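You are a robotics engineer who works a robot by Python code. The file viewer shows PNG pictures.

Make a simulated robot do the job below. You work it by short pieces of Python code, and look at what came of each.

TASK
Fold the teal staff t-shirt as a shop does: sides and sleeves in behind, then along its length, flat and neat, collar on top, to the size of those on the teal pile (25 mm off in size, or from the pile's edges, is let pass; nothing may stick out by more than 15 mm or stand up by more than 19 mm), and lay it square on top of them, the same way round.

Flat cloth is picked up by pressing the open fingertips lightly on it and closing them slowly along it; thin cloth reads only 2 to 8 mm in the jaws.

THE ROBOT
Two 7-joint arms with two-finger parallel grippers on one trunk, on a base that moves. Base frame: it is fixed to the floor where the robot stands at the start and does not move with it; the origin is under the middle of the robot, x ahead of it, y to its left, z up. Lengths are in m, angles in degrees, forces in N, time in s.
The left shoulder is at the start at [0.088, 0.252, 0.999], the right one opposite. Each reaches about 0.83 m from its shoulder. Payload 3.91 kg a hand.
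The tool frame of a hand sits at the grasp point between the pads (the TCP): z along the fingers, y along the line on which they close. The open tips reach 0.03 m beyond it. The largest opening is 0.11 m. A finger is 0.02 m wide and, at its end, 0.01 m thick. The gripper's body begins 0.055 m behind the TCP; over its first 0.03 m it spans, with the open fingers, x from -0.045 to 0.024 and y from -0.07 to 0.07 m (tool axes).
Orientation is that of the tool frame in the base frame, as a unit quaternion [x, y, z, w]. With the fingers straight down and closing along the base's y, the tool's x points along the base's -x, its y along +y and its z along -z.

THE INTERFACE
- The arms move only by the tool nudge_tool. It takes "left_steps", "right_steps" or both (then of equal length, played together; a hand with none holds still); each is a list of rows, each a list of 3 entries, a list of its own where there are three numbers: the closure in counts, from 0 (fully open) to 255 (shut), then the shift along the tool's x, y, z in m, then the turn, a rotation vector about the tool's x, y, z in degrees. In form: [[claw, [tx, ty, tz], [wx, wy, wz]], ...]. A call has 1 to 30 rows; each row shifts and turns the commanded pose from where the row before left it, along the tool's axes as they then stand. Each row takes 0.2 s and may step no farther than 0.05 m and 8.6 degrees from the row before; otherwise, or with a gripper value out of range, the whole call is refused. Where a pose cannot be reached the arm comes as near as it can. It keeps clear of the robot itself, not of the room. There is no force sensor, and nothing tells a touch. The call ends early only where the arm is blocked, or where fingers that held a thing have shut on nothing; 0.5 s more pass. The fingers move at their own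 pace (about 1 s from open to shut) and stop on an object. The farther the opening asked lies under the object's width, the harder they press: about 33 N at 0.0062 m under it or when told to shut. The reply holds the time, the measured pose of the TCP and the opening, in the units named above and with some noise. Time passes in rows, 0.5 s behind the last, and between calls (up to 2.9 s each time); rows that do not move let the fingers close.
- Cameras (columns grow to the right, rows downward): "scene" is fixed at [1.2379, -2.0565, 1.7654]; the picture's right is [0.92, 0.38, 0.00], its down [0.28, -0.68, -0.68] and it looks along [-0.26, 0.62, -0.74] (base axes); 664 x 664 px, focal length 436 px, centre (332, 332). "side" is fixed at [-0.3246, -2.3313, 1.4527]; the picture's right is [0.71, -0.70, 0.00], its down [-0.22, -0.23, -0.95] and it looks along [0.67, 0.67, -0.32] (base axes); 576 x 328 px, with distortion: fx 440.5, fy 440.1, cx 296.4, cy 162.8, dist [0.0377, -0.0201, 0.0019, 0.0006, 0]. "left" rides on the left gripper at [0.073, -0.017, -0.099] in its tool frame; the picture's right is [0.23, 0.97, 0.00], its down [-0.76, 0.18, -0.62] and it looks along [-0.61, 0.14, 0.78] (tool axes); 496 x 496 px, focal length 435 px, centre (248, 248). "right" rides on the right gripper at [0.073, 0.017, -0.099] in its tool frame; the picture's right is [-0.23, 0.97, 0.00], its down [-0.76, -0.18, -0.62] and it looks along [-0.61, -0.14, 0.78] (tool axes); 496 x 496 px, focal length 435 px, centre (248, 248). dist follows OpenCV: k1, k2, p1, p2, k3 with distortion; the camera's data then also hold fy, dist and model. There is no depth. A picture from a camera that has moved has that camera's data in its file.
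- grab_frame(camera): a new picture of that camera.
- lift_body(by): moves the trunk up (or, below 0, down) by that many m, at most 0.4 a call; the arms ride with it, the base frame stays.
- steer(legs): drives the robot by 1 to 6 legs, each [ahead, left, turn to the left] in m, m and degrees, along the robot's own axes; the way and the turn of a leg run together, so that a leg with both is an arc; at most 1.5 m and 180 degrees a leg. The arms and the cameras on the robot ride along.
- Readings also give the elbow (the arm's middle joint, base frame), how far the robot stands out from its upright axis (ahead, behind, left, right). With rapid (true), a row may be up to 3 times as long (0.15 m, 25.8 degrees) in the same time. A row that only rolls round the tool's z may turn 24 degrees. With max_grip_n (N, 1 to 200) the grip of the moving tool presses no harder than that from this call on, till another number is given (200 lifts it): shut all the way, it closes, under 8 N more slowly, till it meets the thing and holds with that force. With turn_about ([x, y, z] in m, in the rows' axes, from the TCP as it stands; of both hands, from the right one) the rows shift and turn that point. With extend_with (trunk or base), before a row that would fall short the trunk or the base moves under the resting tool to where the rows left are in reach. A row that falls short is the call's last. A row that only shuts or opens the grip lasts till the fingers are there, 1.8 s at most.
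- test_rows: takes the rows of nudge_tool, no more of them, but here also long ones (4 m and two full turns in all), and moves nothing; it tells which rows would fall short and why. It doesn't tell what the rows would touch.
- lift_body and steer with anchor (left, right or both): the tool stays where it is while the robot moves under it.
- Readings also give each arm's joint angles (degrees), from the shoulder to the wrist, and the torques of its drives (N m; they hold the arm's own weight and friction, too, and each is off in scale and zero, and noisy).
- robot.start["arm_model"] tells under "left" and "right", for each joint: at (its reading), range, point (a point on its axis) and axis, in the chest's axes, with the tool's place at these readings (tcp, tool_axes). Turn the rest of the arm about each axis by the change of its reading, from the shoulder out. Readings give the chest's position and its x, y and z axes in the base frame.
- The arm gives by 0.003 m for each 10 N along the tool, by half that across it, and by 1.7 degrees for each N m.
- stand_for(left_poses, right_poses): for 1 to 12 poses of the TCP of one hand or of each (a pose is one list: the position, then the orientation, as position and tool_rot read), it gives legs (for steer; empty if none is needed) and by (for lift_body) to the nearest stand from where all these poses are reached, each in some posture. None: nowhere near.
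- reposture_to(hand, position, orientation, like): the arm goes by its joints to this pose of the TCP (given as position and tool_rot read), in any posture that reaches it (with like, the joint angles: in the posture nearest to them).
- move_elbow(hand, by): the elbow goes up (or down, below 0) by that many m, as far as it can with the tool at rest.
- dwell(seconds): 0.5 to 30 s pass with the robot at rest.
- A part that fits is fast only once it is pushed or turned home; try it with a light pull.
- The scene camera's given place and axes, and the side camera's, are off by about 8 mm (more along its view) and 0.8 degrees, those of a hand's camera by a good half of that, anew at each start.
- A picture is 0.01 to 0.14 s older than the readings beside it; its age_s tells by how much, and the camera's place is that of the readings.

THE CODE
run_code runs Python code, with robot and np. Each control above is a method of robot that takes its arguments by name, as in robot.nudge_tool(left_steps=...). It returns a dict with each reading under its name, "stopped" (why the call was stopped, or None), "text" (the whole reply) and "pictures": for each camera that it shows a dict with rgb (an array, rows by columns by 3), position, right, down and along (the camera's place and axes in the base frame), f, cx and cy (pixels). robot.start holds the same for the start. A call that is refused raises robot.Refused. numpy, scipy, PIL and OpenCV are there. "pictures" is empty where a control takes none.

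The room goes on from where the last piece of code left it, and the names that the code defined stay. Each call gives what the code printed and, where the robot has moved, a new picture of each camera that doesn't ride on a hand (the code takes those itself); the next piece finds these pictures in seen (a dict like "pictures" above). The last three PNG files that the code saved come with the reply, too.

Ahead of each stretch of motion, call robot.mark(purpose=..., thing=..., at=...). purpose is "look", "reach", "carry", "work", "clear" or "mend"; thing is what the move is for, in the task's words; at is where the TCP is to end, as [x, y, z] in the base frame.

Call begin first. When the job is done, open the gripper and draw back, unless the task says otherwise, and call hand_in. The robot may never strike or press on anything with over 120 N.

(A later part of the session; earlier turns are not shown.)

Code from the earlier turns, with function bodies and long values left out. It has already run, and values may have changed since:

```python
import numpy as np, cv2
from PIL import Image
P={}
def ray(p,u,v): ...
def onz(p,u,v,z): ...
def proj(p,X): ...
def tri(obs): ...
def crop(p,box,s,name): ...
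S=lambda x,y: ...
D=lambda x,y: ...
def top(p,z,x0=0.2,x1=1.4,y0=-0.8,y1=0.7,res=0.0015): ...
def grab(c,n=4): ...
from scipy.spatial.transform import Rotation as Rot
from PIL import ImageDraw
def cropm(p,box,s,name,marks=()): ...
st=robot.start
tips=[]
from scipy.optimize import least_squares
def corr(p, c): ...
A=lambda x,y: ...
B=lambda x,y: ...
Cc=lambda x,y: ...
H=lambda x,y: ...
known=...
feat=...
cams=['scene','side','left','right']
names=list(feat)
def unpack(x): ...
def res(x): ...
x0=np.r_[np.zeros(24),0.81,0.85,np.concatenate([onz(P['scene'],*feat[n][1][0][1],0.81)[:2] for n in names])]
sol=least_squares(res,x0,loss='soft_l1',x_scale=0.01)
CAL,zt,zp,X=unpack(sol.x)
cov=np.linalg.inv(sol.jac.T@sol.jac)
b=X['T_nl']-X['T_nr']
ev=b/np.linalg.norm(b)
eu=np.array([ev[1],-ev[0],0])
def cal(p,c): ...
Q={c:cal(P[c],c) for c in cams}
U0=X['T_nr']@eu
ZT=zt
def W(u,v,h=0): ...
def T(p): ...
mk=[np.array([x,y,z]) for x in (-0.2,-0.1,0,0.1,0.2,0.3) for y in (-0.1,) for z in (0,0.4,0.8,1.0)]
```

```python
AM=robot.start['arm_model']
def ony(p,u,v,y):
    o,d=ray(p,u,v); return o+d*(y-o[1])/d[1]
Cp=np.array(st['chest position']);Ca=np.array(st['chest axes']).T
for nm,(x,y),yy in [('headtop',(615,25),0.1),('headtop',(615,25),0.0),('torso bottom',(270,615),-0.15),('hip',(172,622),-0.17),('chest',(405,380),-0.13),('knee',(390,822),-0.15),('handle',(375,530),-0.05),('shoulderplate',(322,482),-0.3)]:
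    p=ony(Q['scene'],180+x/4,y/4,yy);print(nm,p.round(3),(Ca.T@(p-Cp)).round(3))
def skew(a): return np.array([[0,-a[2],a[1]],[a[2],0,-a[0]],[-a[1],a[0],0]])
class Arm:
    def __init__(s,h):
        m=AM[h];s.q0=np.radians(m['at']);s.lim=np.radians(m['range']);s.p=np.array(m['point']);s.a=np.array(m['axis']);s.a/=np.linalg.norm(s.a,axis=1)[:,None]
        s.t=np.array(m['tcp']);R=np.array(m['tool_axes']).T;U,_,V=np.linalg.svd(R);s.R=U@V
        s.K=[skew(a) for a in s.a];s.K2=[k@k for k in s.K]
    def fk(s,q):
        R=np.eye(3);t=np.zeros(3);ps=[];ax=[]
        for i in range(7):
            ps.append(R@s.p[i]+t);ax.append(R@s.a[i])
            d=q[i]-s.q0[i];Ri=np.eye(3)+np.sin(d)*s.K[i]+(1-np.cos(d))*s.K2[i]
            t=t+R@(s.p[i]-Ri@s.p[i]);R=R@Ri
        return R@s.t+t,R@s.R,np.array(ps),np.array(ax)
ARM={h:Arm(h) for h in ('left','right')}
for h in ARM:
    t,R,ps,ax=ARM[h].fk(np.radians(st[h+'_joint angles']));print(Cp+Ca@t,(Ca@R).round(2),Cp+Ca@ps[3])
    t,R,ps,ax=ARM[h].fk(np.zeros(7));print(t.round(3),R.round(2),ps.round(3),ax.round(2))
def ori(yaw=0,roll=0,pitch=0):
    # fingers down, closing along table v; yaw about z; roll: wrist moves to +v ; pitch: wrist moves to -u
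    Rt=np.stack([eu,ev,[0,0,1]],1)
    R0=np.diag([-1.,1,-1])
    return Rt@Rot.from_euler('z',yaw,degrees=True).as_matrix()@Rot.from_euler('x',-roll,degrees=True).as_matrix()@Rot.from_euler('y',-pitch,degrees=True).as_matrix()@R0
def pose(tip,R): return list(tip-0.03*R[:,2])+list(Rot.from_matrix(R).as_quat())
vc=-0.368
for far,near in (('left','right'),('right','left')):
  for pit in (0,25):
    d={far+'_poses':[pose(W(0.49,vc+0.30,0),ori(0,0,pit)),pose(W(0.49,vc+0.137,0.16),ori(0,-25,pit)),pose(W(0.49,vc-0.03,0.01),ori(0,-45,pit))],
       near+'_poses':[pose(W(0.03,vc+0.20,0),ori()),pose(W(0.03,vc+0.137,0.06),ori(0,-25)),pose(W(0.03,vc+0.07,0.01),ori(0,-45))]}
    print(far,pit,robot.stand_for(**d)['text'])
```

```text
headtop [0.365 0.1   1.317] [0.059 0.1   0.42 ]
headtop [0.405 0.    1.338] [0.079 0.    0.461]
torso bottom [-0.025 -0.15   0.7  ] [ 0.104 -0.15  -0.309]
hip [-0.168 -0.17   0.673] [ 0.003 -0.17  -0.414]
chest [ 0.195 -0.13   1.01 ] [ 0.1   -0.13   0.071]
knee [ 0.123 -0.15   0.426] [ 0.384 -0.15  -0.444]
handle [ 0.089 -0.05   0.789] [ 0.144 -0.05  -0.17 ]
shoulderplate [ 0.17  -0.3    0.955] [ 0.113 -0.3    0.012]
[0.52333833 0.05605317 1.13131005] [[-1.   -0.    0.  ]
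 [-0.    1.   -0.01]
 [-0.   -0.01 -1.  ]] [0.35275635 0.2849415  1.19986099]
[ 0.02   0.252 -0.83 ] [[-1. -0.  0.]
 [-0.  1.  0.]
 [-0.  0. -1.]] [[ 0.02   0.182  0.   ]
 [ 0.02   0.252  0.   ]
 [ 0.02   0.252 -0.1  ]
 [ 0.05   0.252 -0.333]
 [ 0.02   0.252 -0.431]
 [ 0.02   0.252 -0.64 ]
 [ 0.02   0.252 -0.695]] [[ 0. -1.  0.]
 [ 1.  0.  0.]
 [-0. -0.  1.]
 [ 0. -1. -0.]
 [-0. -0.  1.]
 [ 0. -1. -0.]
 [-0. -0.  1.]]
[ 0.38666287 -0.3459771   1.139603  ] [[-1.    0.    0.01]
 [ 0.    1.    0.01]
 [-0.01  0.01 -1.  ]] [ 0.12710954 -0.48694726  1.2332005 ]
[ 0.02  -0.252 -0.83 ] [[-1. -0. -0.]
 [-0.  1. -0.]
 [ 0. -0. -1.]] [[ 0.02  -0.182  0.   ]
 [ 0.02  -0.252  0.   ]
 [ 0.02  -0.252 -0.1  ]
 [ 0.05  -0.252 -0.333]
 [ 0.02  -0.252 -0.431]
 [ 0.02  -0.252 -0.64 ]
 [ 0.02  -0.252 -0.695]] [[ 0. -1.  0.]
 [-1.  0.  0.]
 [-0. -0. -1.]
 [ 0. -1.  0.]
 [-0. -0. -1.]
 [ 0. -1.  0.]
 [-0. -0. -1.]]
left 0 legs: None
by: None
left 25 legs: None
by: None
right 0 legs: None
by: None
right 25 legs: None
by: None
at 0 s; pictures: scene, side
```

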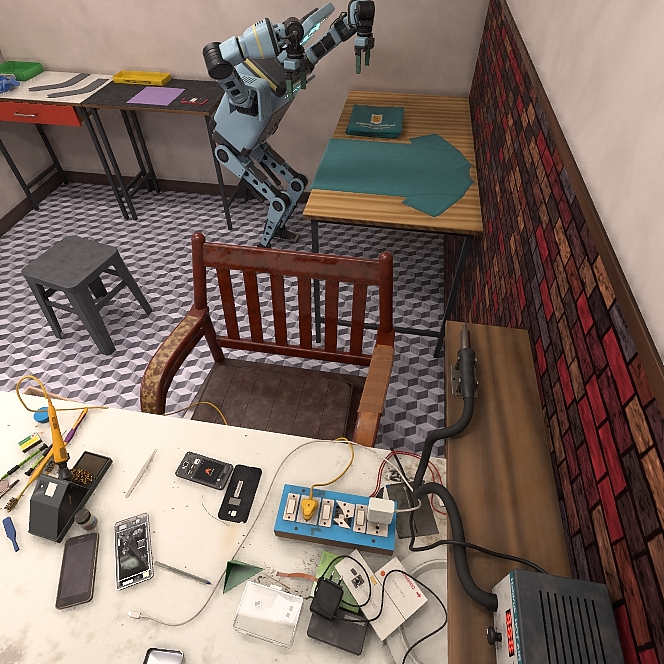

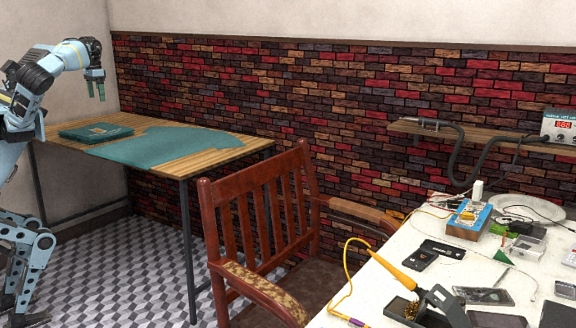

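```python
def Rx(a): return Rot.from_rotvec(np.outer(np.atleast_1d(a),[1,0,0])).as_matrix()
def Ry(a): return Rot.from_rotvec(np.outer(np.atleast_1d(a),[0,1,0])).as_matrix()
def Rz(a): return Rot.from_rotvec(np.outer(np.atleast_1d(a),[0,0,1])).as_matrix()
E0=np.array([0.03,0,-0.333]);F0=np.array([-0.03,0,-0.307]);RT0=np.diag([-1.,1,-1])
LIM=np.array(AM['left']['range'])
PSI=np.radians(np.arange(-180,180,7.5))
wrap=lambda a:(a+np.pi)%(2*np.pi)-np.pi
def ik_all(h,t,R,psi=PSI):
    # t,R in chest frame; returns q[branch4,npsi,7] (deg), elbow[npsi,3], wrist
    sg=1 if h=='left' else -1
    Sh=np.array([0.02,0.252*sg,0]);w=t-0.19*R[:,2]-Sh;L=np.linalg.norm(w)
    a,b=np.linalg.norm(E0),np.linalg.norm(F0)
    c=(L*L-a*a-b*b)/(2*a*b)
    if abs(c)>1: return None
    q4=np.arccos(c)+np.arctan2(.03,.333)+np.arctan2(.03,.307)
    R4=Ry(-q4)[0];w0=E0+R4@F0
    n=w/L;n0=w0/L
    e0=E0-n0*(E0@n0);e0/=np.linalg.norm(e0)
    ref=np.array([0,sg*1.,0])-n*n[1]*sg;ref/=np.linalg.norm(ref);r2=np.cross(n,ref)*sg
    e=np.cos(psi)[:,None]*ref+np.sin(psi)[:,None]*r2
    B=np.stack([np.broadcast_to(n,e.shape),e,np.cross(n,e)],2);B0=np.stack([n0,e0,np.cross(n0,e0)],1)
    M=B@B0.T
    y,x,z=np.arctan2(M[:,0,2],M[:,2,2]),np.arcsin(-M[:,1,2].clip(-1,1)),np.arctan2(M[:,1,0],M[:,1,1])
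    Wm=np.transpose(M@R4,(0,2,1))@(R@RT0.T)
    a5,b6,a7=np.arctan2(Wm[:,1,2],Wm[:,0,2]),np.arccos(Wm[:,2,2].clip(-1,1)),np.arctan2(Wm[:,2,1],-Wm[:,2,0])
    out=[]
    for (yy,xx,zz) in ((y,x,z),(y+np.pi,np.pi-x,z+np.pi)):
        for (p5,p6,p7) in ((a5,b6,a7),(a5+np.pi,-b6,a7+np.pi)):
            out.append(np.degrees(wrap(np.stack([-yy,xx*sg,zz*sg,np.full(len(psi),q4),p5*sg,-p6,p7*sg],1))))
    return np.array(out),Sh+M@E0,Sh+w
for h in ARM:
    t,R,ps,ax=ARM[h].fk(np.radians(st[h+'_joint angles']))
    q,el,w=ik_all(h,t,R,np.radians(np.arange(-180,180,.5)))
    d=np.abs(q-np.array(st[h+'_joint angles'])).max(2);i=np.unravel_index(d.argmin(),d.shape);print(h,i,q[i].round(1),st[h+'_joint angles'])
def boxd(p,lo,hi):
    d=np.maximum(np.array(lo)-p,p-np.array(hi));return np.linalg.norm(np.maximum(d,0),axis=-1)+np.minimum(d.max(-1),0)
def bodyd(p): return np.minimum(boxd(p,[-.15,-.16,-.42],[.12,.16,.10]),boxd(p,[-.08,-.12,.10],[.11,.12,.45]))
def chest(u,v,head,lift=0):
    f=lift/0.256;pit=np.radians(35.8*(1-f));Rh=Rz(np.radians(head)+np.arctan2(eu[1],eu[0]))[0]
    o=W(u,v);o[2]=0
    return o+Rh@np.array([0.0716*(1-f*f) if f>0 else .0716,0,1.0106+lift]),Rh@Ry(pit)[0]
def score(h,tip,R,ch):
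    c,A_=ch;t=A_.T@(tip-0.03*R[:,2]-c);Rc=A_.T@R
    r=ik_all(h,t,Rc)
    if r is None: return np.full((4,len(PSI)),-99.),None
    q,el,w=r
    m=np.minimum(q-LIM[:,0],LIM[:,1]-q);m[...,3]=np.minimum(m[...,3],q[...,3]-20);m=m.min(2)
    s=np.linspace(0,1,5)[:,None,None]
    fa=el*(1-s)+w*s
    col=(bodyd(fa)-0.06).min(0)
    sg=1 if h=='left' else -1
    ua=el*0.6+0.4*np.array([.02,.252*sg,0]);col=np.minimum(col,bodyd(ua)-0.04)
    col=np.minimum(col,min(bodyd(t-0.08*Rc[:,2])-0.07,bodyd(t-0.1*Rc[:,2]+0.073*Rc[:,0])-0.03,bodyd(w-0.03*Rc[:,2])-0.06))
    ew=el@A_.T+c
    tb=np.maximum(ew[:,2]-ZT-0.10,-(ew@eu-U0)-0.08)
    col=np.minimum(col,tb)
    return np.minimum(m,col*500),q
def torso_clear(ch):
    c,A_=ch
    pts=np.array([[.125,y,z] for y in(-.16,.16) for z in np.linspace(-.35,.1,16)]+[[.15,y,-.17] for y in (-.06,.06)]+[[.11,y,-.06] for y in (-.32,.32)])
    Pw=pts@A_.T+c;u=Pw@eu-U0;h=Pw[:,2]-ZT
    return np.maximum(-u-0.015,np.maximum(h-0.01,-h-0.05)).min()
def path_score(h,poses,ch,ret=False):
    best=None;hist=[]
    for tip,R in poses:
        s,q=score(h,tip,R,ch)
        if best is not None:
            b=best
            for k in (1,2,3): b=np.maximum(b,np.maximum(np.roll(best,k,1),np.roll(best,-k,1)))
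            s=np.minimum(s,b)
        best=s;hist.append((s,q))
    return (best.max(),hist) if ret else best.max()
def sidefold(side,pit,yawflip=0,roll=45,uf=0.48,un=0.045):
    far=[];near=[]
    for th in (0,45,90,135,180):
        c_,s_=np.cos(np.radians(th)),np.sin(np.radians(th));r=-side*roll*th/180
        far.append((W(uf,vc+side*(0.137+0.165*c_),0.165*s_),ori(0,r,pit)))
        near.append((W(un,vc+side*(0.137+0.062*c_),0.062*s_),ori(0,r,0)))
    return far,near
import time,itertools
t0=time.time()
for side in (1,-1):
  far,near=sidefold(side,15,roll=40)
  out=[]
  for lift,head in itertools.product((0,0.1),(-75,-60,-45,-30,-15,0,15,30,45,60)):
    for u in np.arange(-0.36,-0.1,0.04):
      if torso_clear(chest(u,0,head,lift))<0.015: continue
      for v in np.arange(-0.85,0.2,0.06):
        ch=chest(u,v,head,lift)
        for fh,nh in (('left','right'),('right','left')):
            if head*(1 if fh=='left' else -1)>0: continue
            sh=ch[0]+ch[1]@np.array([.02,.252 if fh=='left' else -.252,0])
            if max(np.linalg.norm(t-0.22*R[:,2]-sh) for t,R in far)>0.635: continue
            s=path_score(fh,far,ch)
            if s<0: continue
            s2=path_score(nh,near,ch)
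            out.append((round(min(s,s2),1),round(s,1),round(s2,1),fh,lift,head,round(u,2),round(v,2)))
  out.sort(reverse=True);print(side);[print(*o) for o in out[:14]]
print(time.time()-t0)
```

```text
left (np.int64(1), np.int64(363)) [ 163.1   10.8  -91.4   63.8  -58.2  109.8 -121.5] [163.1, 10.8, -91.4, 63.8, -58.2, 109.8, -121.5]
right (np.int64(2), np.int64(428)) [  32.1  132.1   35.4  100.8  138.6 -103.4   32.7] [32.2, 132.2, 35.2, 100.8, 138.7, -103.4, 32.6]
1
-9.4 12.4 -9.4 left 0.1 -60 -0.24 -0.13
-13.4 21.5 -13.4 left 0.1 -75 -0.24 -0.07
-14.3 20.7 -14.3 right 0 60 -0.24 -0.49
-14.3 11.8 -14.3 left 0.1 -15 -0.2 -0.37
-14.6 26.9 -14.6 right 0.1 45 -0.24 -0.37
-15.2 31.4 -15.2 right 0.1 60 -0.24 -0.43
-15.5 11.7 -15.5 left 0.1 -30 -0.24 -0.31
-16.2 14.3 -16.2 left 0.1 -45 -0.24 -0.25
-16.5 11.1 -16.5 left 0 -60 -0.28 -0.13
-16.8 13.3 -16.8 left 0.1 -60 -0.24 -0.19
-17.2 21.8 -17.2 right 0.1 60 -0.28 -0.43
-18.0 21.8 -18.0 left 0 -75 -0.24 -0.07
-18.1 28.0 -18.1 right 0.1 45 -0.2 -0.37
-18.8 20.1 -18.8 left 0.1 -75 -0.24 -0.13
-1
-8.4 11.4 -8.4 left 0.1 -60 -0.24 -0.25
-8.9 12.4 -8.9 right 0.1 60 -0.24 -0.61
-9.8 20.0 -9.8 left 0.1 -75 -0.24 -0.19
-13.8 9.3 -13.8 right 0.1 15 -0.2 -0.37
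-13.8 9.3 -13.8 left 0.1 -30 -0.24 -0.43
-14.5 16.0 -14.5 left 0.1 -75 -0.24 -0.25
-14.6 9.9 -14.6 left 0.1 -15 -0.2 -0.49
-14.7 21.5 -14.7 left 0 -60 -0.24 -0.25
-14.7 16.4 -14.7 left 0 -75 -0.24 -0.19
-14.8 9.1 -14.8 right 0.1 30 -0.24 -0.43
-15.1 28.5 -15.1 left 0.1 -45 -0.24 -0.37
-15.6 31.6 -15.6 left 0.1 -60 -0.24 -0.31
-15.6 14.2 -15.6 right 0.1 45 -0.24 -0.49
-16.4 12.7 -16.4 right 0.1 60 -0.24 -0.55
3.4535698890686035
at 0 s; pictures: none, as the robot has not moved
```

```python
def arc(side,u,r,pit,yaw,roll,roll0=0):
    out=[]
    for th in (0,45,90,135,180):
        c_,s_=np.cos(np.radians(th)),np.sin(np.radians(th));rr=-side*(roll0+(roll-roll0)*th/180)
        out.append((W(u,vc+side*(0.137+r*c_),r*s_),ori(0,rr,pit)@Rz(np.radians(yaw))[0]))
    return out
t0=time.time()
for side in (1,-1):
  fars={(p,y):arc(side,0.48,0.165,p,y,35) for p in (0,20) for y in (0,180)}
  nears={(p,y):arc(side,0.045,0.062,p,y,35) for p in (-15,0,20) for y in (0,180)}
  out=[]
  for lift,head in itertools.product((0,0.1,0.18),(-90,-75,-60,-45,-30,-15,0,15,30,45,60,75)):
    us=[u for u in np.arange(-0.36,-0.1,0.02) if torso_clear(chest(u,0,head,lift))>0.015][::-1][:5:2]
    for u in us:
      for v in np.arange(-0.85,0.3,0.05):
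        ch=chest(u,v,head,lift)
        for fh,nh in (('left','right'),('right','left')):
            if head*(1 if fh=='left' else -1)>0: continue
            sh=ch[0]+ch[1]@np.array([.02,.252 if fh=='left' else -.252,0])
            if max(np.linalg.norm(t-0.22*R[:,2]-sh) for t,R in fars[(20,0)])>0.635: continue
            s=max((path_score(fh,f,ch),k) for k,f in fars.items())
            if s[0]<0: continue
            s2=max((path_score(nh,f,ch),k) for k,f in nears.items())
            out.append((round(min(s[0],s2[0]),1),round(s[0],1),s[1],round(s2[0],1),s2[1],fh,lift,head,round(u,2),round(v,2)))
  out.sort(reverse=True);print(side);[print(*o) for o in out[:16]]
print(time.time()-t0)
```

```text
1
0.5 7.5 (20, 180) 0.5 (-15, 180) right 0.1 15 -0.16 -0.3
-1.6 11.6 (20, 180) -1.6 (-15, 180) left 0.1 -15 -0.16 -0.3
-1.8 17.2 (20, 180) -1.8 (-15, 180) left 0.1 -45 -0.2 -0.15
-1.8 9.4 (20, 180) -1.8 (-15, 180) right 0.1 45 -0.2 -0.45
-2.2 2.2 (20, 180) -2.2 (-15, 180) right 0.1 0 -0.16 -0.2
-2.8 22.8 (20, 180) -2.8 (20, 180) left 0.1 -90 -0.2 0.05
-3.7 10.7 (20, 180) -3.7 (0, 180) left 0.1 -75 -0.22 0.0
-3.8 21.1 (20, 180) -3.8 (0, 180) right 0.1 60 -0.22 -0.5
-4.1 25.5 (20, 180) -4.1 (-15, 180) right 0.1 30 -0.18 -0.35
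-4.3 16.1 (20, 180) -4.3 (0, 180) right 0 75 -0.22 -0.6
-4.4 19.3 (20, 180) -4.4 (0, 180) right 0.18 60 -0.22 -0.45
-4.7 12.9 (20, 180) -4.7 (-15, 180) right 0 45 -0.22 -0.45
-4.8 8.4 (20, 0) -4.8 (-15, 180) left 0 -60 -0.22 -0.05
-4.9 21.7 (20, 180) -4.9 (-15, 180) left 0.1 -30 -0.18 -0.25
-5.3 5.9 (20, 180) -5.3 (-15, 180) left 0.1 0 -0.16 -0.4
-5.4 18.7 (20, 180) -5.4 (0, 180) left 0.18 -60 -0.22 -0.15
-1
0.1 15.0 (20, 180) 0.1 (20, 180) left 0.1 -90 -0.2 -0.1
0.1 6.9 (20, 180) 0.1 (-15, 180) right 0.1 15 -0.16 -0.45
-1.8 12.0 (20, 180) -1.8 (-15, 180) left 0.1 -15 -0.16 -0.45
-2.6 21.2 (20, 180) -2.6 (-15, 180) right 0.1 30 -0.18 -0.5
-2.8 1.7 (20, 180) -2.8 (-15, 180) right 0.1 0 -0.16 -0.35
-3.1 13.0 (20, 180) -3.1 (0, 180) right 0.18 60 -0.22 -0.6
-3.2 13.0 (20, 180) -3.2 (0, 180) left 0.1 -75 -0.22 -0.15
-3.6 12.9 (20, 180) -3.6 (0, 180) left 0.18 -75 -0.22 -0.2
-3.7 19.1 (20, 180) -3.7 (-15, 180) left 0.1 -45 -0.2 -0.3
-3.9 10.2 (20, 180) -3.9 (20, 180) left 0.18 -90 -0.24 -0.15
-4.7 6.2 (20, 180) -4.7 (-15, 180) left 0.1 0 -0.16 -0.55
-4.7 6.1 (20, 180) -4.7 (-15, 180) right 0 45 -0.22 -0.6
-4.8 9.8 (20, 180) -4.8 (-15, 180) left 0 -60 -0.22 -0.2
-5.1 18.2 (20, 180) -5.1 (0, 180) right 0 75 -0.22 -0.75
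-5.4 21.5 (20, 180) -5.4 (-15, 180) left 0 -45 -0.22 -0.3
-5.6 26.0 (20, 180) -5.6 (0, 180) left 0.18 -60 -0.22 -0.3
33.46964931488037
at 0 s; pictures: none, as the robot has not moved
```

```python
def diag(h,tip,R,ch):
    c,A_=ch;t=A_.T@(tip-0.03*R[:,2]-c);Rc=A_.T@R
    r=ik_all(h,t,Rc)
    if r is None: print('far');return
    q,el,w=r;s,_=score(h,tip,R,ch)
    m=np.minimum(q-LIM[:,0],LIM[:,1]-q).min(2)
    i=np.unravel_index((s+m*1e-3).argmax(),s.shape)
    print('score %.1f jm %.1f'%(s[i],m[i]),'hand col',np.round([bodyd(t-0.08*Rc[:,2])-0.07,bodyd(t-0.1*Rc[:,2]+0.073*Rc[:,0])-0.03,bodyd(w-0.03*Rc[:,2])-0.06],3),q[i].round(0),T(el[i[1]]@A_.T+c).round(2))
for stand in [(-0.2,-0.15,-45,0.1),(-0.2,-0.3,-15,0.1),(-0.24,-0.13,-60,0.0)]:
    ch=chest(*stand);print(stand)
    for t,R in arc(1,0.045,0.062,0,180,35): diag('right',t,R,ch)
    for t,R in arc(1,0.48,0.165,20,180,35): diag('left',t,R,ch)
# how the robot itself judges closeness to its body, from where it stands
def rows_to(p0,R0,wps):
    rows=[]
    for claw,p,R in wps:
        rows.append([int(claw),[float(a) for a in R0.T@(p-p0)],[float(a) for a in np.degrees(Rot.from_matrix(R0.T@R).as_rotvec())]]);p0,R0=p,R
    return rows
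p0=np.array(st['right_position']);R0=Rot.from_quat(st['right_tool_rot']).as_matrix()
for x in (0.36,0.32,0.28,0.24):
    r=robot.test_rows(right_steps=rows_to(p0,R0,[(0,np.array([0.4,-0.3,0.84]),R0),(0,np.array([0.4,-0.05,0.84]),R0),(0,np.array([x,-0.05,0.84]),R0)]));print(x,r['text'])
```

```text
(-0.2, -0.15, -45, 0.1)
score -20.6 jm 1.4 hand col [ 0.001  0.093 -0.041] [  75.  -22.  -90.  106.   59. -112. -103.] [-0.05 -0.45  0.12]
score -9.8 jm 8.1 hand col [ 0.008  0.093 -0.02 ] [ 96. -15. -90. 113.  79. -91. -98.] [-0.03 -0.52  0.22]
score 15.0 jm 20.9 hand col [0.042 0.127 0.03 ] [ 103.   -2.  -90.  119.   87.  -77. -105.] [-0.06 -0.59  0.25]
score 23.9 jm 23.9 hand col [0.09  0.177 0.094] [  80.    8.  -74.  120.   79.  -91. -119.] [-0.13 -0.6   0.13]
score 27.4 jm 27.4 hand col [0.131 0.22  0.151] [  70.   15.  -72.  117.   79.  -86. -133.] [-0.19 -0.6   0.09]
score 26.6 jm 26.6 hand col [0.373 0.462 0.31 ] [   1.   72.   16.  117.   54.  -85. -114.] [0.25 0.2  0.2 ]
score 27.7 jm 27.7 hand col [0.337 0.426 0.275] [ -10.  105.   27.  116.   78.  -84. -101.] [0.31 0.14 0.37]
score 19.9 jm 19.9 hand col [0.33  0.425 0.291] [ 146.   51. -127.   99.   88.  -94.  -97.] [0.35 0.01 0.41]
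score 19.9 jm 19.9 hand col [0.389 0.48  0.364] [ 130.   26. -124.   72.   91.  -95. -100.] [ 0.33 -0.15  0.38]
score 17.2 jm 19.6 hand col [0.465 0.552 0.448] [ 110.    7. -127.   37.   90.  -93. -111.] [ 0.28 -0.25  0.27]
(-0.2, -0.3, -15, 0.1)
score -7.5 jm -2.0 hand col [ 0.021  0.122 -0.015] [  79.  -25.  -90.   98.   61. -107.  -77.] [ 0.09 -0.46  0.14]
score -14.0 jm 5.0 hand col [ 0.008  0.108 -0.028] [ 96. -18. -90. 110.  74. -92. -69.] [ 0.13 -0.51  0.22]
score -6.1 jm 17.7 hand col [ 0.017  0.117 -0.012] [101.  -5. -90. 124.  75. -81. -66.] [ 0.14 -0.59  0.24]
score 9.5 jm 10.4 hand col [0.041 0.142 0.019] [ 80.   8. -81. 134.  62. -88. -78.] [ 0.08 -0.66  0.13]
score 8.8 jm 8.8 hand col [0.068 0.17  0.055] [ 79.  21. -90. 135.  56. -68. -84.] [ 0.05 -0.72  0.13]
score 47.2 jm 47.2 hand col [0.41  0.492 0.335] [ 100.   62.  -90.   96. -113.   68.   55.] [0.19 0.15 0.26]
score 33.1 jm 33.1 hand col [0.358 0.444 0.295] [ 131.   51. -114.   97.   79.  -77. -119.] [0.22 0.1  0.37]
score 28.4 jm 28.4 hand col [0.344 0.438 0.279] [ 135.   27. -115.   84.   87.  -87. -114.] [ 0.25 -0.03  0.41]
score 24.3 jm 24.3 hand col [0.39  0.482 0.336] [ 126.    2. -117.   59.   87.  -91. -116.] [ 0.25 -0.18  0.37]
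far
(-0.24, -0.13, -60, 0.0)
score -24.2 jm -23.8 hand col [0.001 0.107 0.007] [  62.  -45.  -75.   92.   22. -139. -144.] [-0.14 -0.29  0.01]
score -15.7 jm -8.0 hand col [-0.015  0.089  0.009] [ 116.  -31.  -75.   95.   87. -103. -115.] [-0.11 -0.47  0.16]
score -8.8 jm 6.4 hand col [-0.011  0.083 -0.018] [ 141.  -17.  -86.   98.  115.  -73. -127.] [-0.16 -0.53  0.28]
score 15.2 jm 15.2 hand col [0.042 0.118 0.032] [ 135.   -8.  -90.   99.  118.  -69. -138.] [-0.19 -0.57  0.25]
score 20.1 jm 20.1 hand col [0.096 0.166 0.105] [ 123.   -3.  -90.   97.  115.  -69. -145.] [-0.21 -0.59  0.18]
score 26.3 jm 26.3 hand col [0.407 0.499 0.363] [129.   7.  90. 118. -74. -80. 114.] [ 0.24 -0.33  0.21]
score 27.7 jm 27.7 hand col [0.376 0.476 0.355] [  69.  119.  -32.  112.   92.  -84. -114.] [0.25 0.12 0.34]
score 19.6 jm 19.6 hand col [0.363 0.456 0.299] [  23.  123.   14.   97.   98.  -95. -109.] [ 0.3  -0.01  0.37]
score 12.0 jm 12.0 hand col [0.378 0.462 0.304] [-16. 133.  46.  78. -87. 103.  73.] [ 0.32 -0.14  0.33]
score 14.0 jm 14.0 hand col [0.427 0.523 0.384] [ 141.   36. -127.   62.  -92.  101.   73.] [ 0.31 -0.23  0.25]
0.36 right hand would fall short: row 2, 3 (row 2: joint 2 at its end (1 is at the shoulder); short by 0.05 m and 0.0 degrees; another posture of the arm reaches the last pose; with extend_with the robot looks for a place from which the rows are in reach)
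0.32 right hand would fall short: row 2, 3 (row 2: joint 2 at its end (1 is at the shoulder); short by 0.05 m and 0.0 degrees; another posture of the arm reaches the last pose; with extend_with the robot looks for a place from which the rows are in reach)
0.28 right hand would fall short: row 2, 3 (row 2: joint 2 at its end (1 is at the shoulder); short by 0.05 m and 0.0 degrees; another posture of the arm reaches the last pose; with extend_with the robot looks for a place from which the rows are in reach)
0.24 right hand would fall short: row 2, 3 (row 2: joint 2 at its end (1 is at the shoulder); short by 0.05 m and 0.0 degrees; the last pose is in reach with the trunk moved by 0.05 m; with extend_with the robot looks for a place from which the rows are in reach)
at 0 s; pictures: scene, side
```

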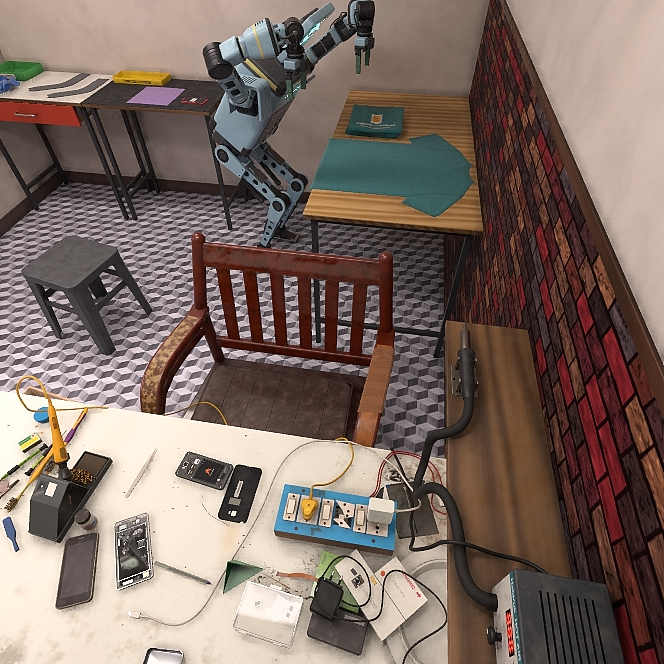

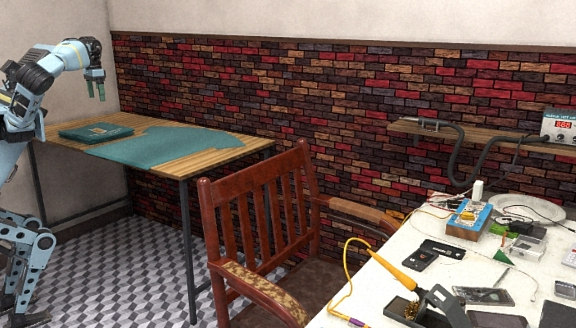

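```python
t0=time.time()
RES={}
for side in (1,-1):
  fars={(p,y):arc(side,0.48,0.165,p,y,30) for p in (0,15) for y in (0,180)}
  nears={(p,y):arc(side,0.05,0.062,p,y,35) for p in (-10,0,15) for y in (0,180)}
  out=[]
  for lift,head in itertools.product((0,0.08,0.16),(-60,-45,-30,-15,0,15,30,45,60)):
    us=[u for u in np.arange(-0.36,-0.1,0.02) if torso_clear(chest(u,0,head,lift))>0.015][::-1][:2]
    for u in us:
      for fh,nh in (('left','right'),('right','left')):
        if head*(1 if fh=='left' else -1)>0: continue
        b=[]
        for sl in (slice(0,3),slice(2,5)):
          best=(-99,)
          for v in np.arange(-0.85,0.3,0.04):
            ch=chest(u,v,head,lift)
            sh=ch[0]+ch[1]@np.array([.02,.252 if fh=='left' else -.252,0])
            if max(np.linalg.norm(t-0.22*R[:,2]-sh) for t,R in fars[(15,0)][sl])>0.635: continue
            s=max((round(path_score(fh,f[sl],ch),1),k) for k,f in fars.items())
            if s[0]<0: continue
            s2=max((round(path_score(nh,f[sl],ch),1),k) for k,f in nears.items())
            best=max(best,(min(s[0],s2[0]),round(v,2),s,s2))
          b.append(best)
        out.append((min(b[0][0],b[1][0]),fh,lift,head,round(u,2),b))
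  out.sort(reverse=True);print(side);[print(str(o).replace('np.float64','')) for o in out[:14]]
print(time.time()-t0)
```

```text
1
((16.4), 'left', 0.16, -60, (-0.22), [((24.8), (0.07), ((24.8), (15, 180)), ((26.2), (15, 180))), ((16.4), (-0.13), ((17.5), (15, 180)), ((16.4), (15, 180)))])
((14.3), 'left', 0.08, -45, (-0.2), [((21.7), (0.03), ((21.7), (15, 180)), ((24.8), (-10, 180))), ((14.3), (-0.17), ((15.3), (15, 180)), ((14.3), (-10, 180)))])
((13.6), 'left', 0.08, -60, (-0.24), [((19.9), (0.11), ((19.9), (15, 180)), ((26.4), (15, 180))), ((13.6), (-0.09), ((13.6), (15, 180)), ((15.1), (15, 180)))])
((12.9), 'left', 0.08, -45, (-0.22), [((21.5), (0.03), ((21.5), (15, 180)), ((26.7), (0, 180))), ((12.9), (-0.17), ((16.6), (15, 180)), ((12.9), (-10, 180)))])
((11.9), 'left', 0.16, -45, (-0.22), [((24.3), (0.03), ((24.3), (15, 180)), ((27.9), (0, 180))), ((11.9), (-0.21), ((18.0), (15, 180)), ((11.9), (0, 180)))])
((11.7), 'left', 0.08, -60, (-0.22), [((20.0), (0.11), ((20.0), (15, 180)), ((29.1), (15, 180))), ((11.7), (-0.09), ((11.7), (15, 180)), ((13.0), (0, 180)))])
((11.4), 'left', 0.16, -60, (-0.24), [((23.4), (0.07), ((25.1), (15, 180)), ((23.4), (15, 180))), ((11.4), (-0.13), ((11.4), (15, 180)), ((14.1), (15, 180)))])
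((11.0), 'right', 0.08, 60, (-0.22), [((11.0), (-0.49), ((23.5), (15, 180)), ((11.0), (0, 180))), ((24.8), (-0.69), ((30.6), (15, 180)), ((24.8), (15, 180)))])
((10.5), 'right', 0.16, 60, (-0.24), [((10.5), (-0.45), ((10.5), (15, 180)), ((12.7), (15, 180))), ((21.1), (-0.65), ((32.7), (15, 180)), ((21.1), (15, 180)))])
((10.5), 'left', 0.16, -30, (-0.2), [((23.9), (-0.05), ((26.4), (15, 180)), ((23.9), (-10, 180))), ((10.5), (-0.29), ((19.8), (15, 180)), ((10.5), (-10, 180)))])
((10.2), 'right', 0.08, 45, (-0.22), [((10.2), (-0.41), ((21.2), (15, 180)), ((10.2), (-10, 180))), ((18.0), (-0.61), ((28.5), (15, 180)), ((18.0), (0, 180)))])
((9.5), 'left', 0.16, -15, (-0.18), [((16.3), (-0.21), ((29.7), (15, 180)), ((16.3), (-10, 180))), ((9.5), (-0.37), ((18.8), (15, 180)), ((9.5), (-10, 180)))])
((9.2), 'right', 0.16, 60, (-0.22), [((9.2), (-0.45), ((21.1), (15, 180)), ((9.2), (15, 180))), ((23.3), (-0.69), ((23.3), (15, 180)), ((25.5), (15, 180)))])
((9.2), 'right', 0.16, 15, (-0.16), [((9.2), (-0.25), ((10.8), (15, 180)), ((9.2), (-10, 180))), ((10.1), (-0.41), ((30.8), (15, 180)), ((10.1), (-10, 180)))])
-1
((16.9), 'right', 0.16, 60, (-0.22), [((24.7), (-0.81), ((24.7), (15, 180)), ((26.6), (15, 180))), ((16.9), (-0.61), ((17.4), (15, 180)), ((16.9), (15, 180)))])
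((14.9), 'right', 0.08, 45, (-0.2), [((21.5), (-0.77), ((21.5), (15, 180)), ((25.4), (-10, 180))), ((14.9), (-0.57), ((15.5), (15, 180)), ((14.9), (-10, 180)))])
((13.5), 'right', 0.08, 60, (-0.24), [((19.7), (-0.85), ((19.7), (15, 180)), ((26.9), (15, 180))), ((13.5), (-0.65), ((13.5), (15, 180)), ((16.7), (15, 180)))])
((13.5), 'right', 0.08, 45, (-0.22), [((21.7), (-0.73), ((23.1), (15, 180)), ((21.7), (0, 180))), ((13.5), (-0.57), ((17.2), (15, 180)), ((13.5), (-10, 180)))])
((12.6), 'right', 0.16, 45, (-0.22), [((23.1), (-0.73), ((25.7), (15, 180)), ((23.1), (0, 180))), ((12.6), (-0.53), ((15.8), (15, 180)), ((12.6), (0, 180)))])
((12.6), 'right', 0.08, 60, (-0.22), [((19.9), (-0.85), ((19.9), (15, 180)), ((29.5), (15, 180))), ((12.6), (-0.65), ((12.6), (15, 180)), ((13.5), (0, 180)))])
((12.2), 'left', 0.16, -60, (-0.24), [((12.2), (-0.29), ((13.3), (15, 180)), ((12.2), (15, 180))), ((20.8), (-0.09), ((34.1), (15, 180)), ((20.8), (15, 180)))])
((11.2), 'right', 0.16, 30, (-0.2), [((23.9), (-0.69), ((24.8), (15, 180)), ((23.9), (-10, 180))), ((11.2), (-0.45), ((17.9), (15, 180)), ((11.2), (-10, 180)))])
((10.4), 'left', 0.08, -60, (-0.22), [((10.4), (-0.25), ((25.4), (15, 180)), ((10.4), (0, 180))), ((24.4), (-0.05), ((32.2), (15, 180)), ((24.4), (15, 180)))])
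((10.2), 'right', 0.16, 15, (-0.18), [((15.9), (-0.53), ((29.6), (15, 180)), ((15.9), (-10, 180))), ((10.2), (-0.37), ((17.1), (15, 180)), ((10.2), (-10, 180)))])
((10.0), 'left', 0.08, -45, (-0.22), [((10.0), (-0.33), ((23.2), (15, 180)), ((10.0), (-10, 180))), ((17.6), (-0.13), ((30.0), (15, 180)), ((17.6), (0, 180)))])
((9.5), 'right', 0.16, 60, (-0.24), [((23.8), (-0.81), ((25.0), (15, 180)), ((23.8), (15, 180))), ((9.5), (-0.57), ((15.3), (15, 180)), ((9.5), (15, 180)))])
((9.0), 'right', 0.08, 30, (-0.18), [((14.2), (-0.65), ((25.3), (15, 180)), ((14.2), (-10, 180))), ((9.0), (-0.53), ((13.3), (15, 180)), ((9.0), (-10, 180)))])
((8.7), 'right', 0, 60, (-0.22), [((13.7), (-0.81), ((13.7), (0, 180)), ((13.9), (0, 180))), ((8.7), (-0.69), ((8.7), (15, 180)), ((13.1), (-10, 180)))])
39.7765097618103
at 0 s; pictures: none, as the robot has not moved
```

```python
rs=[robot.grab_frame(camera='side') for i in range(6)]
print(rs[0].keys())
robot.mark(purpose='reach',thing='teal staff t-shirt, left sleeve and hem corner',at=[float(a) for a in W(0.48,vc+0.32,0.03).round(3)])
r=robot.lift_body(by=0.10);print(r['text'])
```

```text
dict_keys(['stopped', 'text', 'taken', 'pictures'])
time_s: 1.8
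left_position: [0.5242, 0.0562, 1.2306]
left_tool_rot: [-0.001, 1.0, -0.004, 0.001]
left_grip_width: 0.11
left_joint angles: [153.0, 8.1, -83.6, 57.3, -66.3, 115.2, -123.3]
left_joint torques: [18.75, 1.08, 5.99, -3.1, 0.32, 0.03, 0.16]
left_elbow: [0.3512, 0.2689, 1.2771]
right_position: [0.3868, -0.3462, 1.2383]
right_tool_rot: [0.002, 1.0, 0.004, 0.003]
right_grip_width: 0.11
right_joint angles: [24.7, 134.7, 34.3, 97.3, 139.2, -102.6, 30.0]
right_joint torques: [8.73, 8.44, 6.58, -4.59, 0.02, -0.12, -0.01]
right_elbow: [0.1201, -0.4772, 1.3359]
trunk travel left (down, up): [-0.358, 0.156]
robot x, y, heading: [0.0021, 0.0018, -0.1]
stands out: [0.58, 0.3, 0.34, 0.56]
chest position: [0.0549, -0.0001, 1.1038]
chest axes: [[0.8641, 0.0001, -0.5033], [0.0, 1.0, 0.0001], [0.5033, 0.0, 0.8641]]
at 2 s; pictures: scene, side
```

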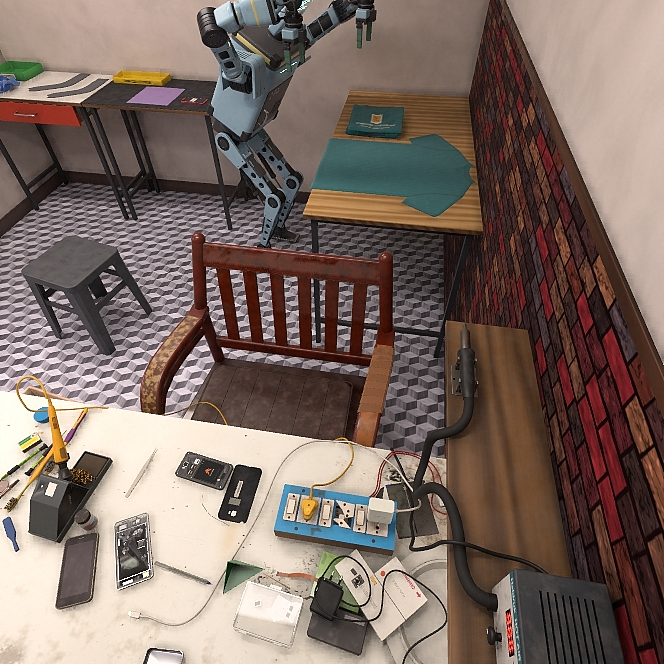

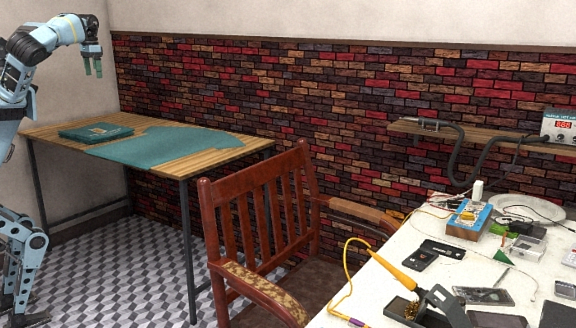

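```python
st=r
P1={c:grab(c,3) for c in cams}
def chest(u,v,head,lift=0.1):
    pit=np.radians(35.8-56*lift);Rh=Rz(np.radians(head)+np.arctan2(eu[1],eu[0]))[0]
    o=W(u,v);o[2]=0
    return o+Rh@np.array([0.0716-0.167*lift,0,1.0106+0.932*lift]),Rh@Ry(pit)[0]
Cp=np.array(st['chest position']);Ca=np.array(st['chest axes']).T
mk=[Cp+Ca@np.array([x,y,z]) for (x,y,z) in [(.12,-.16,z) for z in np.linspace(-.42,.1,8)]+[(.12,.16,z) for z in np.linspace(-.42,.1,8)]+[(.11,y,z) for y in(-.12,.12) for z in (.1,.25,.45)]]
a=cropm(cal(P1['scene'],'scene'),(180,0,400,270),4,None,mk);b=cropm(cal(P1['side'],'side'),(0,0,130,270),4,None,mk)
im=Image.new('RGB',(1400,1080));im.paste(a,(0,0));im.paste(b,(880,0));im.save('a.png')
Image.fromarray(np.hstack([P1['left']['rgb'][::-1,::-1],P1['right']['rgb'][::-1,::-1]])).resize((1488,744),Image.BICUBIC).save('b.png')
t0=time.time()
for side in (1,-1):
  fars={(p,y):arc(side,0.48,0.165,p,y,30) for p in (15,) for y in (0,180)}
  nears={(p,y):arc(side,0.06,0.062,p,y,35) for p in (0,12) for y in (0,180)}
  out=[]
  for head in (-65,-55,-45,-35,35,45,55):
    us=[u for u in np.arange(-0.36,-0.1,0.01) if torso_clear(chest(u,0,head))>0.02][::-1][:3:2]
    for u in us:
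        fh,nh=('left','right') if head<0 else ('right','left')
        b=[]
        for sl in (slice(0,3),slice(2,5)):
          best=(-99,)
          for v in np.arange(-0.85,0.3,0.02):
            ch=chest(u,v,head)
            sh=ch[0]+ch[1]@np.array([.02,.252 if fh=='left' else -.252,0])
            if max(np.linalg.norm(t-0.22*R[:,2]-sh) for t,R in fars[(15,0)][sl])>0.635: continue
            s=max((round(path_score(fh,f[sl],ch),1),k) for k,f in fars.items())
            if s[0]<0: continue
            s2=max((round(path_score(nh,f[sl],ch),1),k) for k,f in nears.items())
            best=max(best,(min(s[0],s2[0]),round(v,2),s,s2))
          b.append(best)
        out.append((min(b[0][0],b[1][0]),fh,head,round(u,2),b))
  out.sort(reverse=True);print(side);[print(str(o).replace('np.float64','')) for o in out]
```

```text
1
((14.8), 'left', -55, (-0.21), [((21.8), (0.07), ((21.8), (15, 180)), ((28.2), (12, 180))), ((14.8), (-0.11), ((14.8), (15, 180)), ((15.9), (0, 180)))])
((14.2), 'left', -55, (-0.19), [((21.8), (0.07), ((21.8), (15, 180)), ((25.3), (12, 180))), ((14.2), (-0.09), ((14.2), (15, 180)), ((20.8), (0, 180)))])
((13.9), 'left', -45, (-0.2), [((23.2), (0.01), ((23.2), (15, 180)), ((25.2), (0, 180))), ((13.9), (-0.15), ((13.9), (15, 180)), ((14.8), (0, 180)))])
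((13.2), 'left', -65, (-0.22), [((20.3), (0.13), ((20.3), (15, 180)), ((22.9), (12, 180))), ((13.2), (-0.07), ((13.2), (15, 180)), ((15.2), (12, 180)))])
((12.3), 'right', 55, (-0.21), [((12.3), (-0.47), ((15.5), (15, 180)), ((12.3), (0, 180))), ((24.0), (-0.67), ((26.2), (15, 180)), ((24.0), (12, 180)))])
((12.0), 'right', 55, (-0.19), [((12.0), (-0.49), ((12.0), (15, 180)), ((14.7), (0, 180))), ((25.5), (-0.67), ((32.9), (15, 180)), ((25.5), (12, 180)))])
((11.5), 'left', -65, (-0.2), [((19.7), (0.15), ((19.7), (15, 180)), ((27.6), (12, 180))), ((11.5), (-0.05), ((11.5), (15, 180)), ((20.1), (12, 180)))])
((10.8), 'left', -45, (-0.18), [((23.1), (0.01), ((23.3), (15, 180)), ((23.1), (0, 180))), ((10.8), (-0.13), ((10.8), (15, 180)), ((14.8), (0, 180)))])
((4.1), 'right', 45, (-0.2), [((4.1), (-0.43), ((9.2), (15, 180)), ((4.1), (0, 180))), ((21.6), (-0.63), ((22.0), (15, 180)), ((21.6), (0, 180)))])
((0.4), 'left', -35, (-0.18), [((14.6), (-0.01), ((22.9), (15, 180)), ((14.6), (0, 180))), ((0.4), (-0.19), ((12.2), (15, 180)), ((0.4), (0, 180)))])
((-1.8), 'left', -35, (-0.16), [((10.5), (-0.01), ((23.2), (15, 180)), ((10.5), (0, 180))), ((-1.8), (-0.17), ((9.0), (15, 180)), ((-1.8), (0, 180)))])
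((-2.2), 'right', 45, (-0.18), [((-2.2), (-0.43), ((19.8), (15, 180)), ((-2.2), (0, 180))), ((23.2), (-0.63), ((29.4), (15, 180)), ((23.2), (0, 180)))])
((-12.6), 'right', 35, (-0.18), [((-12.6), (-0.37), ((20.6), (15, 180)), ((-12.6), (0, 180))), ((14.7), (-0.59), ((20.7), (15, 180)), ((14.7), (0, 180)))])
((-14.8), 'right', 35, (-0.16), [((-14.8), (-0.39), ((18.6), (15, 180)), ((-14.8), (0, 180))), ((10.7), (-0.61), ((18.6), (15, 180)), ((10.7), (0, 180)))])
-1
((14.8), 'right', 55, (-0.21), [((21.6), (-0.81), ((21.6), (15, 180)), ((28.7), (12, 180))), ((14.8), (-0.63), ((14.8), (15, 180)), ((16.5), (0, 180)))])
((14.2), 'right', 55, (-0.19), [((21.7), (-0.81), ((21.7), (15, 180)), ((25.5), (0, 180))), ((14.2), (-0.63), ((14.2), (15, 180)), ((18.6), (0, 180)))])
((13.1), 'left', -55, (-0.19), [((13.1), (-0.25), ((14.9), (15, 180)), ((13.1), (0, 180))), ((26.1), (-0.05), ((26.1), (15, 180)), ((27.7), (12, 180)))])
((13.1), 'left', -65, (-0.2), [((13.1), (-0.21), ((18.2), (15, 180)), ((13.1), (12, 180))), ((24.6), (-0.01), ((28.4), (15, 180)), ((24.6), (12, 180)))])
((11.1), 'right', 45, (-0.2), [((23.2), (-0.73), ((23.3), (15, 180)), ((23.2), (0, 180))), ((11.1), (-0.59), ((11.1), (15, 180)), ((16.2), (0, 180)))])
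((10.8), 'left', -55, (-0.21), [((10.8), (-0.27), ((18.0), (15, 180)), ((10.8), (0, 180))), ((23.6), (-0.07), ((27.9), (15, 180)), ((23.6), (12, 180)))])
((9.5), 'right', 45, (-0.18), [((23.1), (-0.75), ((23.1), (15, 180)), ((23.1), (0, 180))), ((9.5), (-0.59), ((15.9), (15, 180)), ((9.5), (0, 180)))])
((8.6), 'left', -65, (-0.22), [((8.6), (-0.23), ((20.9), (15, 180)), ((8.6), (12, 180))), ((21.3), (-0.03), ((30.1), (15, 180)), ((21.3), (12, 180)))])
((2.8), 'left', -45, (-0.18), [((2.8), (-0.29), ((8.6), (15, 180)), ((2.8), (0, 180))), ((22.8), (-0.11), ((31.1), (15, 180)), ((22.8), (0, 180)))])
((2.8), 'left', -45, (-0.2), [((2.8), (-0.31), ((12.4), (15, 180)), ((2.8), (0, 180))), ((21.2), (-0.11), ((23.9), (15, 180)), ((21.2), (0, 180)))])
((1.4), 'right', 35, (-0.18), [((14.6), (-0.73), ((22.7), (15, 180)), ((14.6), (0, 180))), ((1.4), (-0.55), ((9.1), (15, 180)), ((1.4), (0, 180)))])
((-5.7), 'right', 35, (-0.16), [((10.5), (-0.73), ((23.0), (15, 180)), ((10.5), (0, 180))), ((-5.7), (-0.55), ((18.4), (15, 180)), ((-5.7), (0, 180)))])
((-8.7), 'left', -35, (-0.18), [((-8.7), (-0.35), ((10.5), (15, 180)), ((-8.7), (0, 180))), ((14.6), (-0.15), ((22.7), (15, 180)), ((14.6), (0, 180)))])
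((-15.7), 'left', -35, (-0.16), [((-15.7), (-0.35), ((20.8), (15, 180)), ((-15.7), (0, 180))), ((10.7), (-0.13), ((20.8), (15, 180)), ((10.7), (0, 180)))])
at 2 s; pictures: a.png, b.png
```

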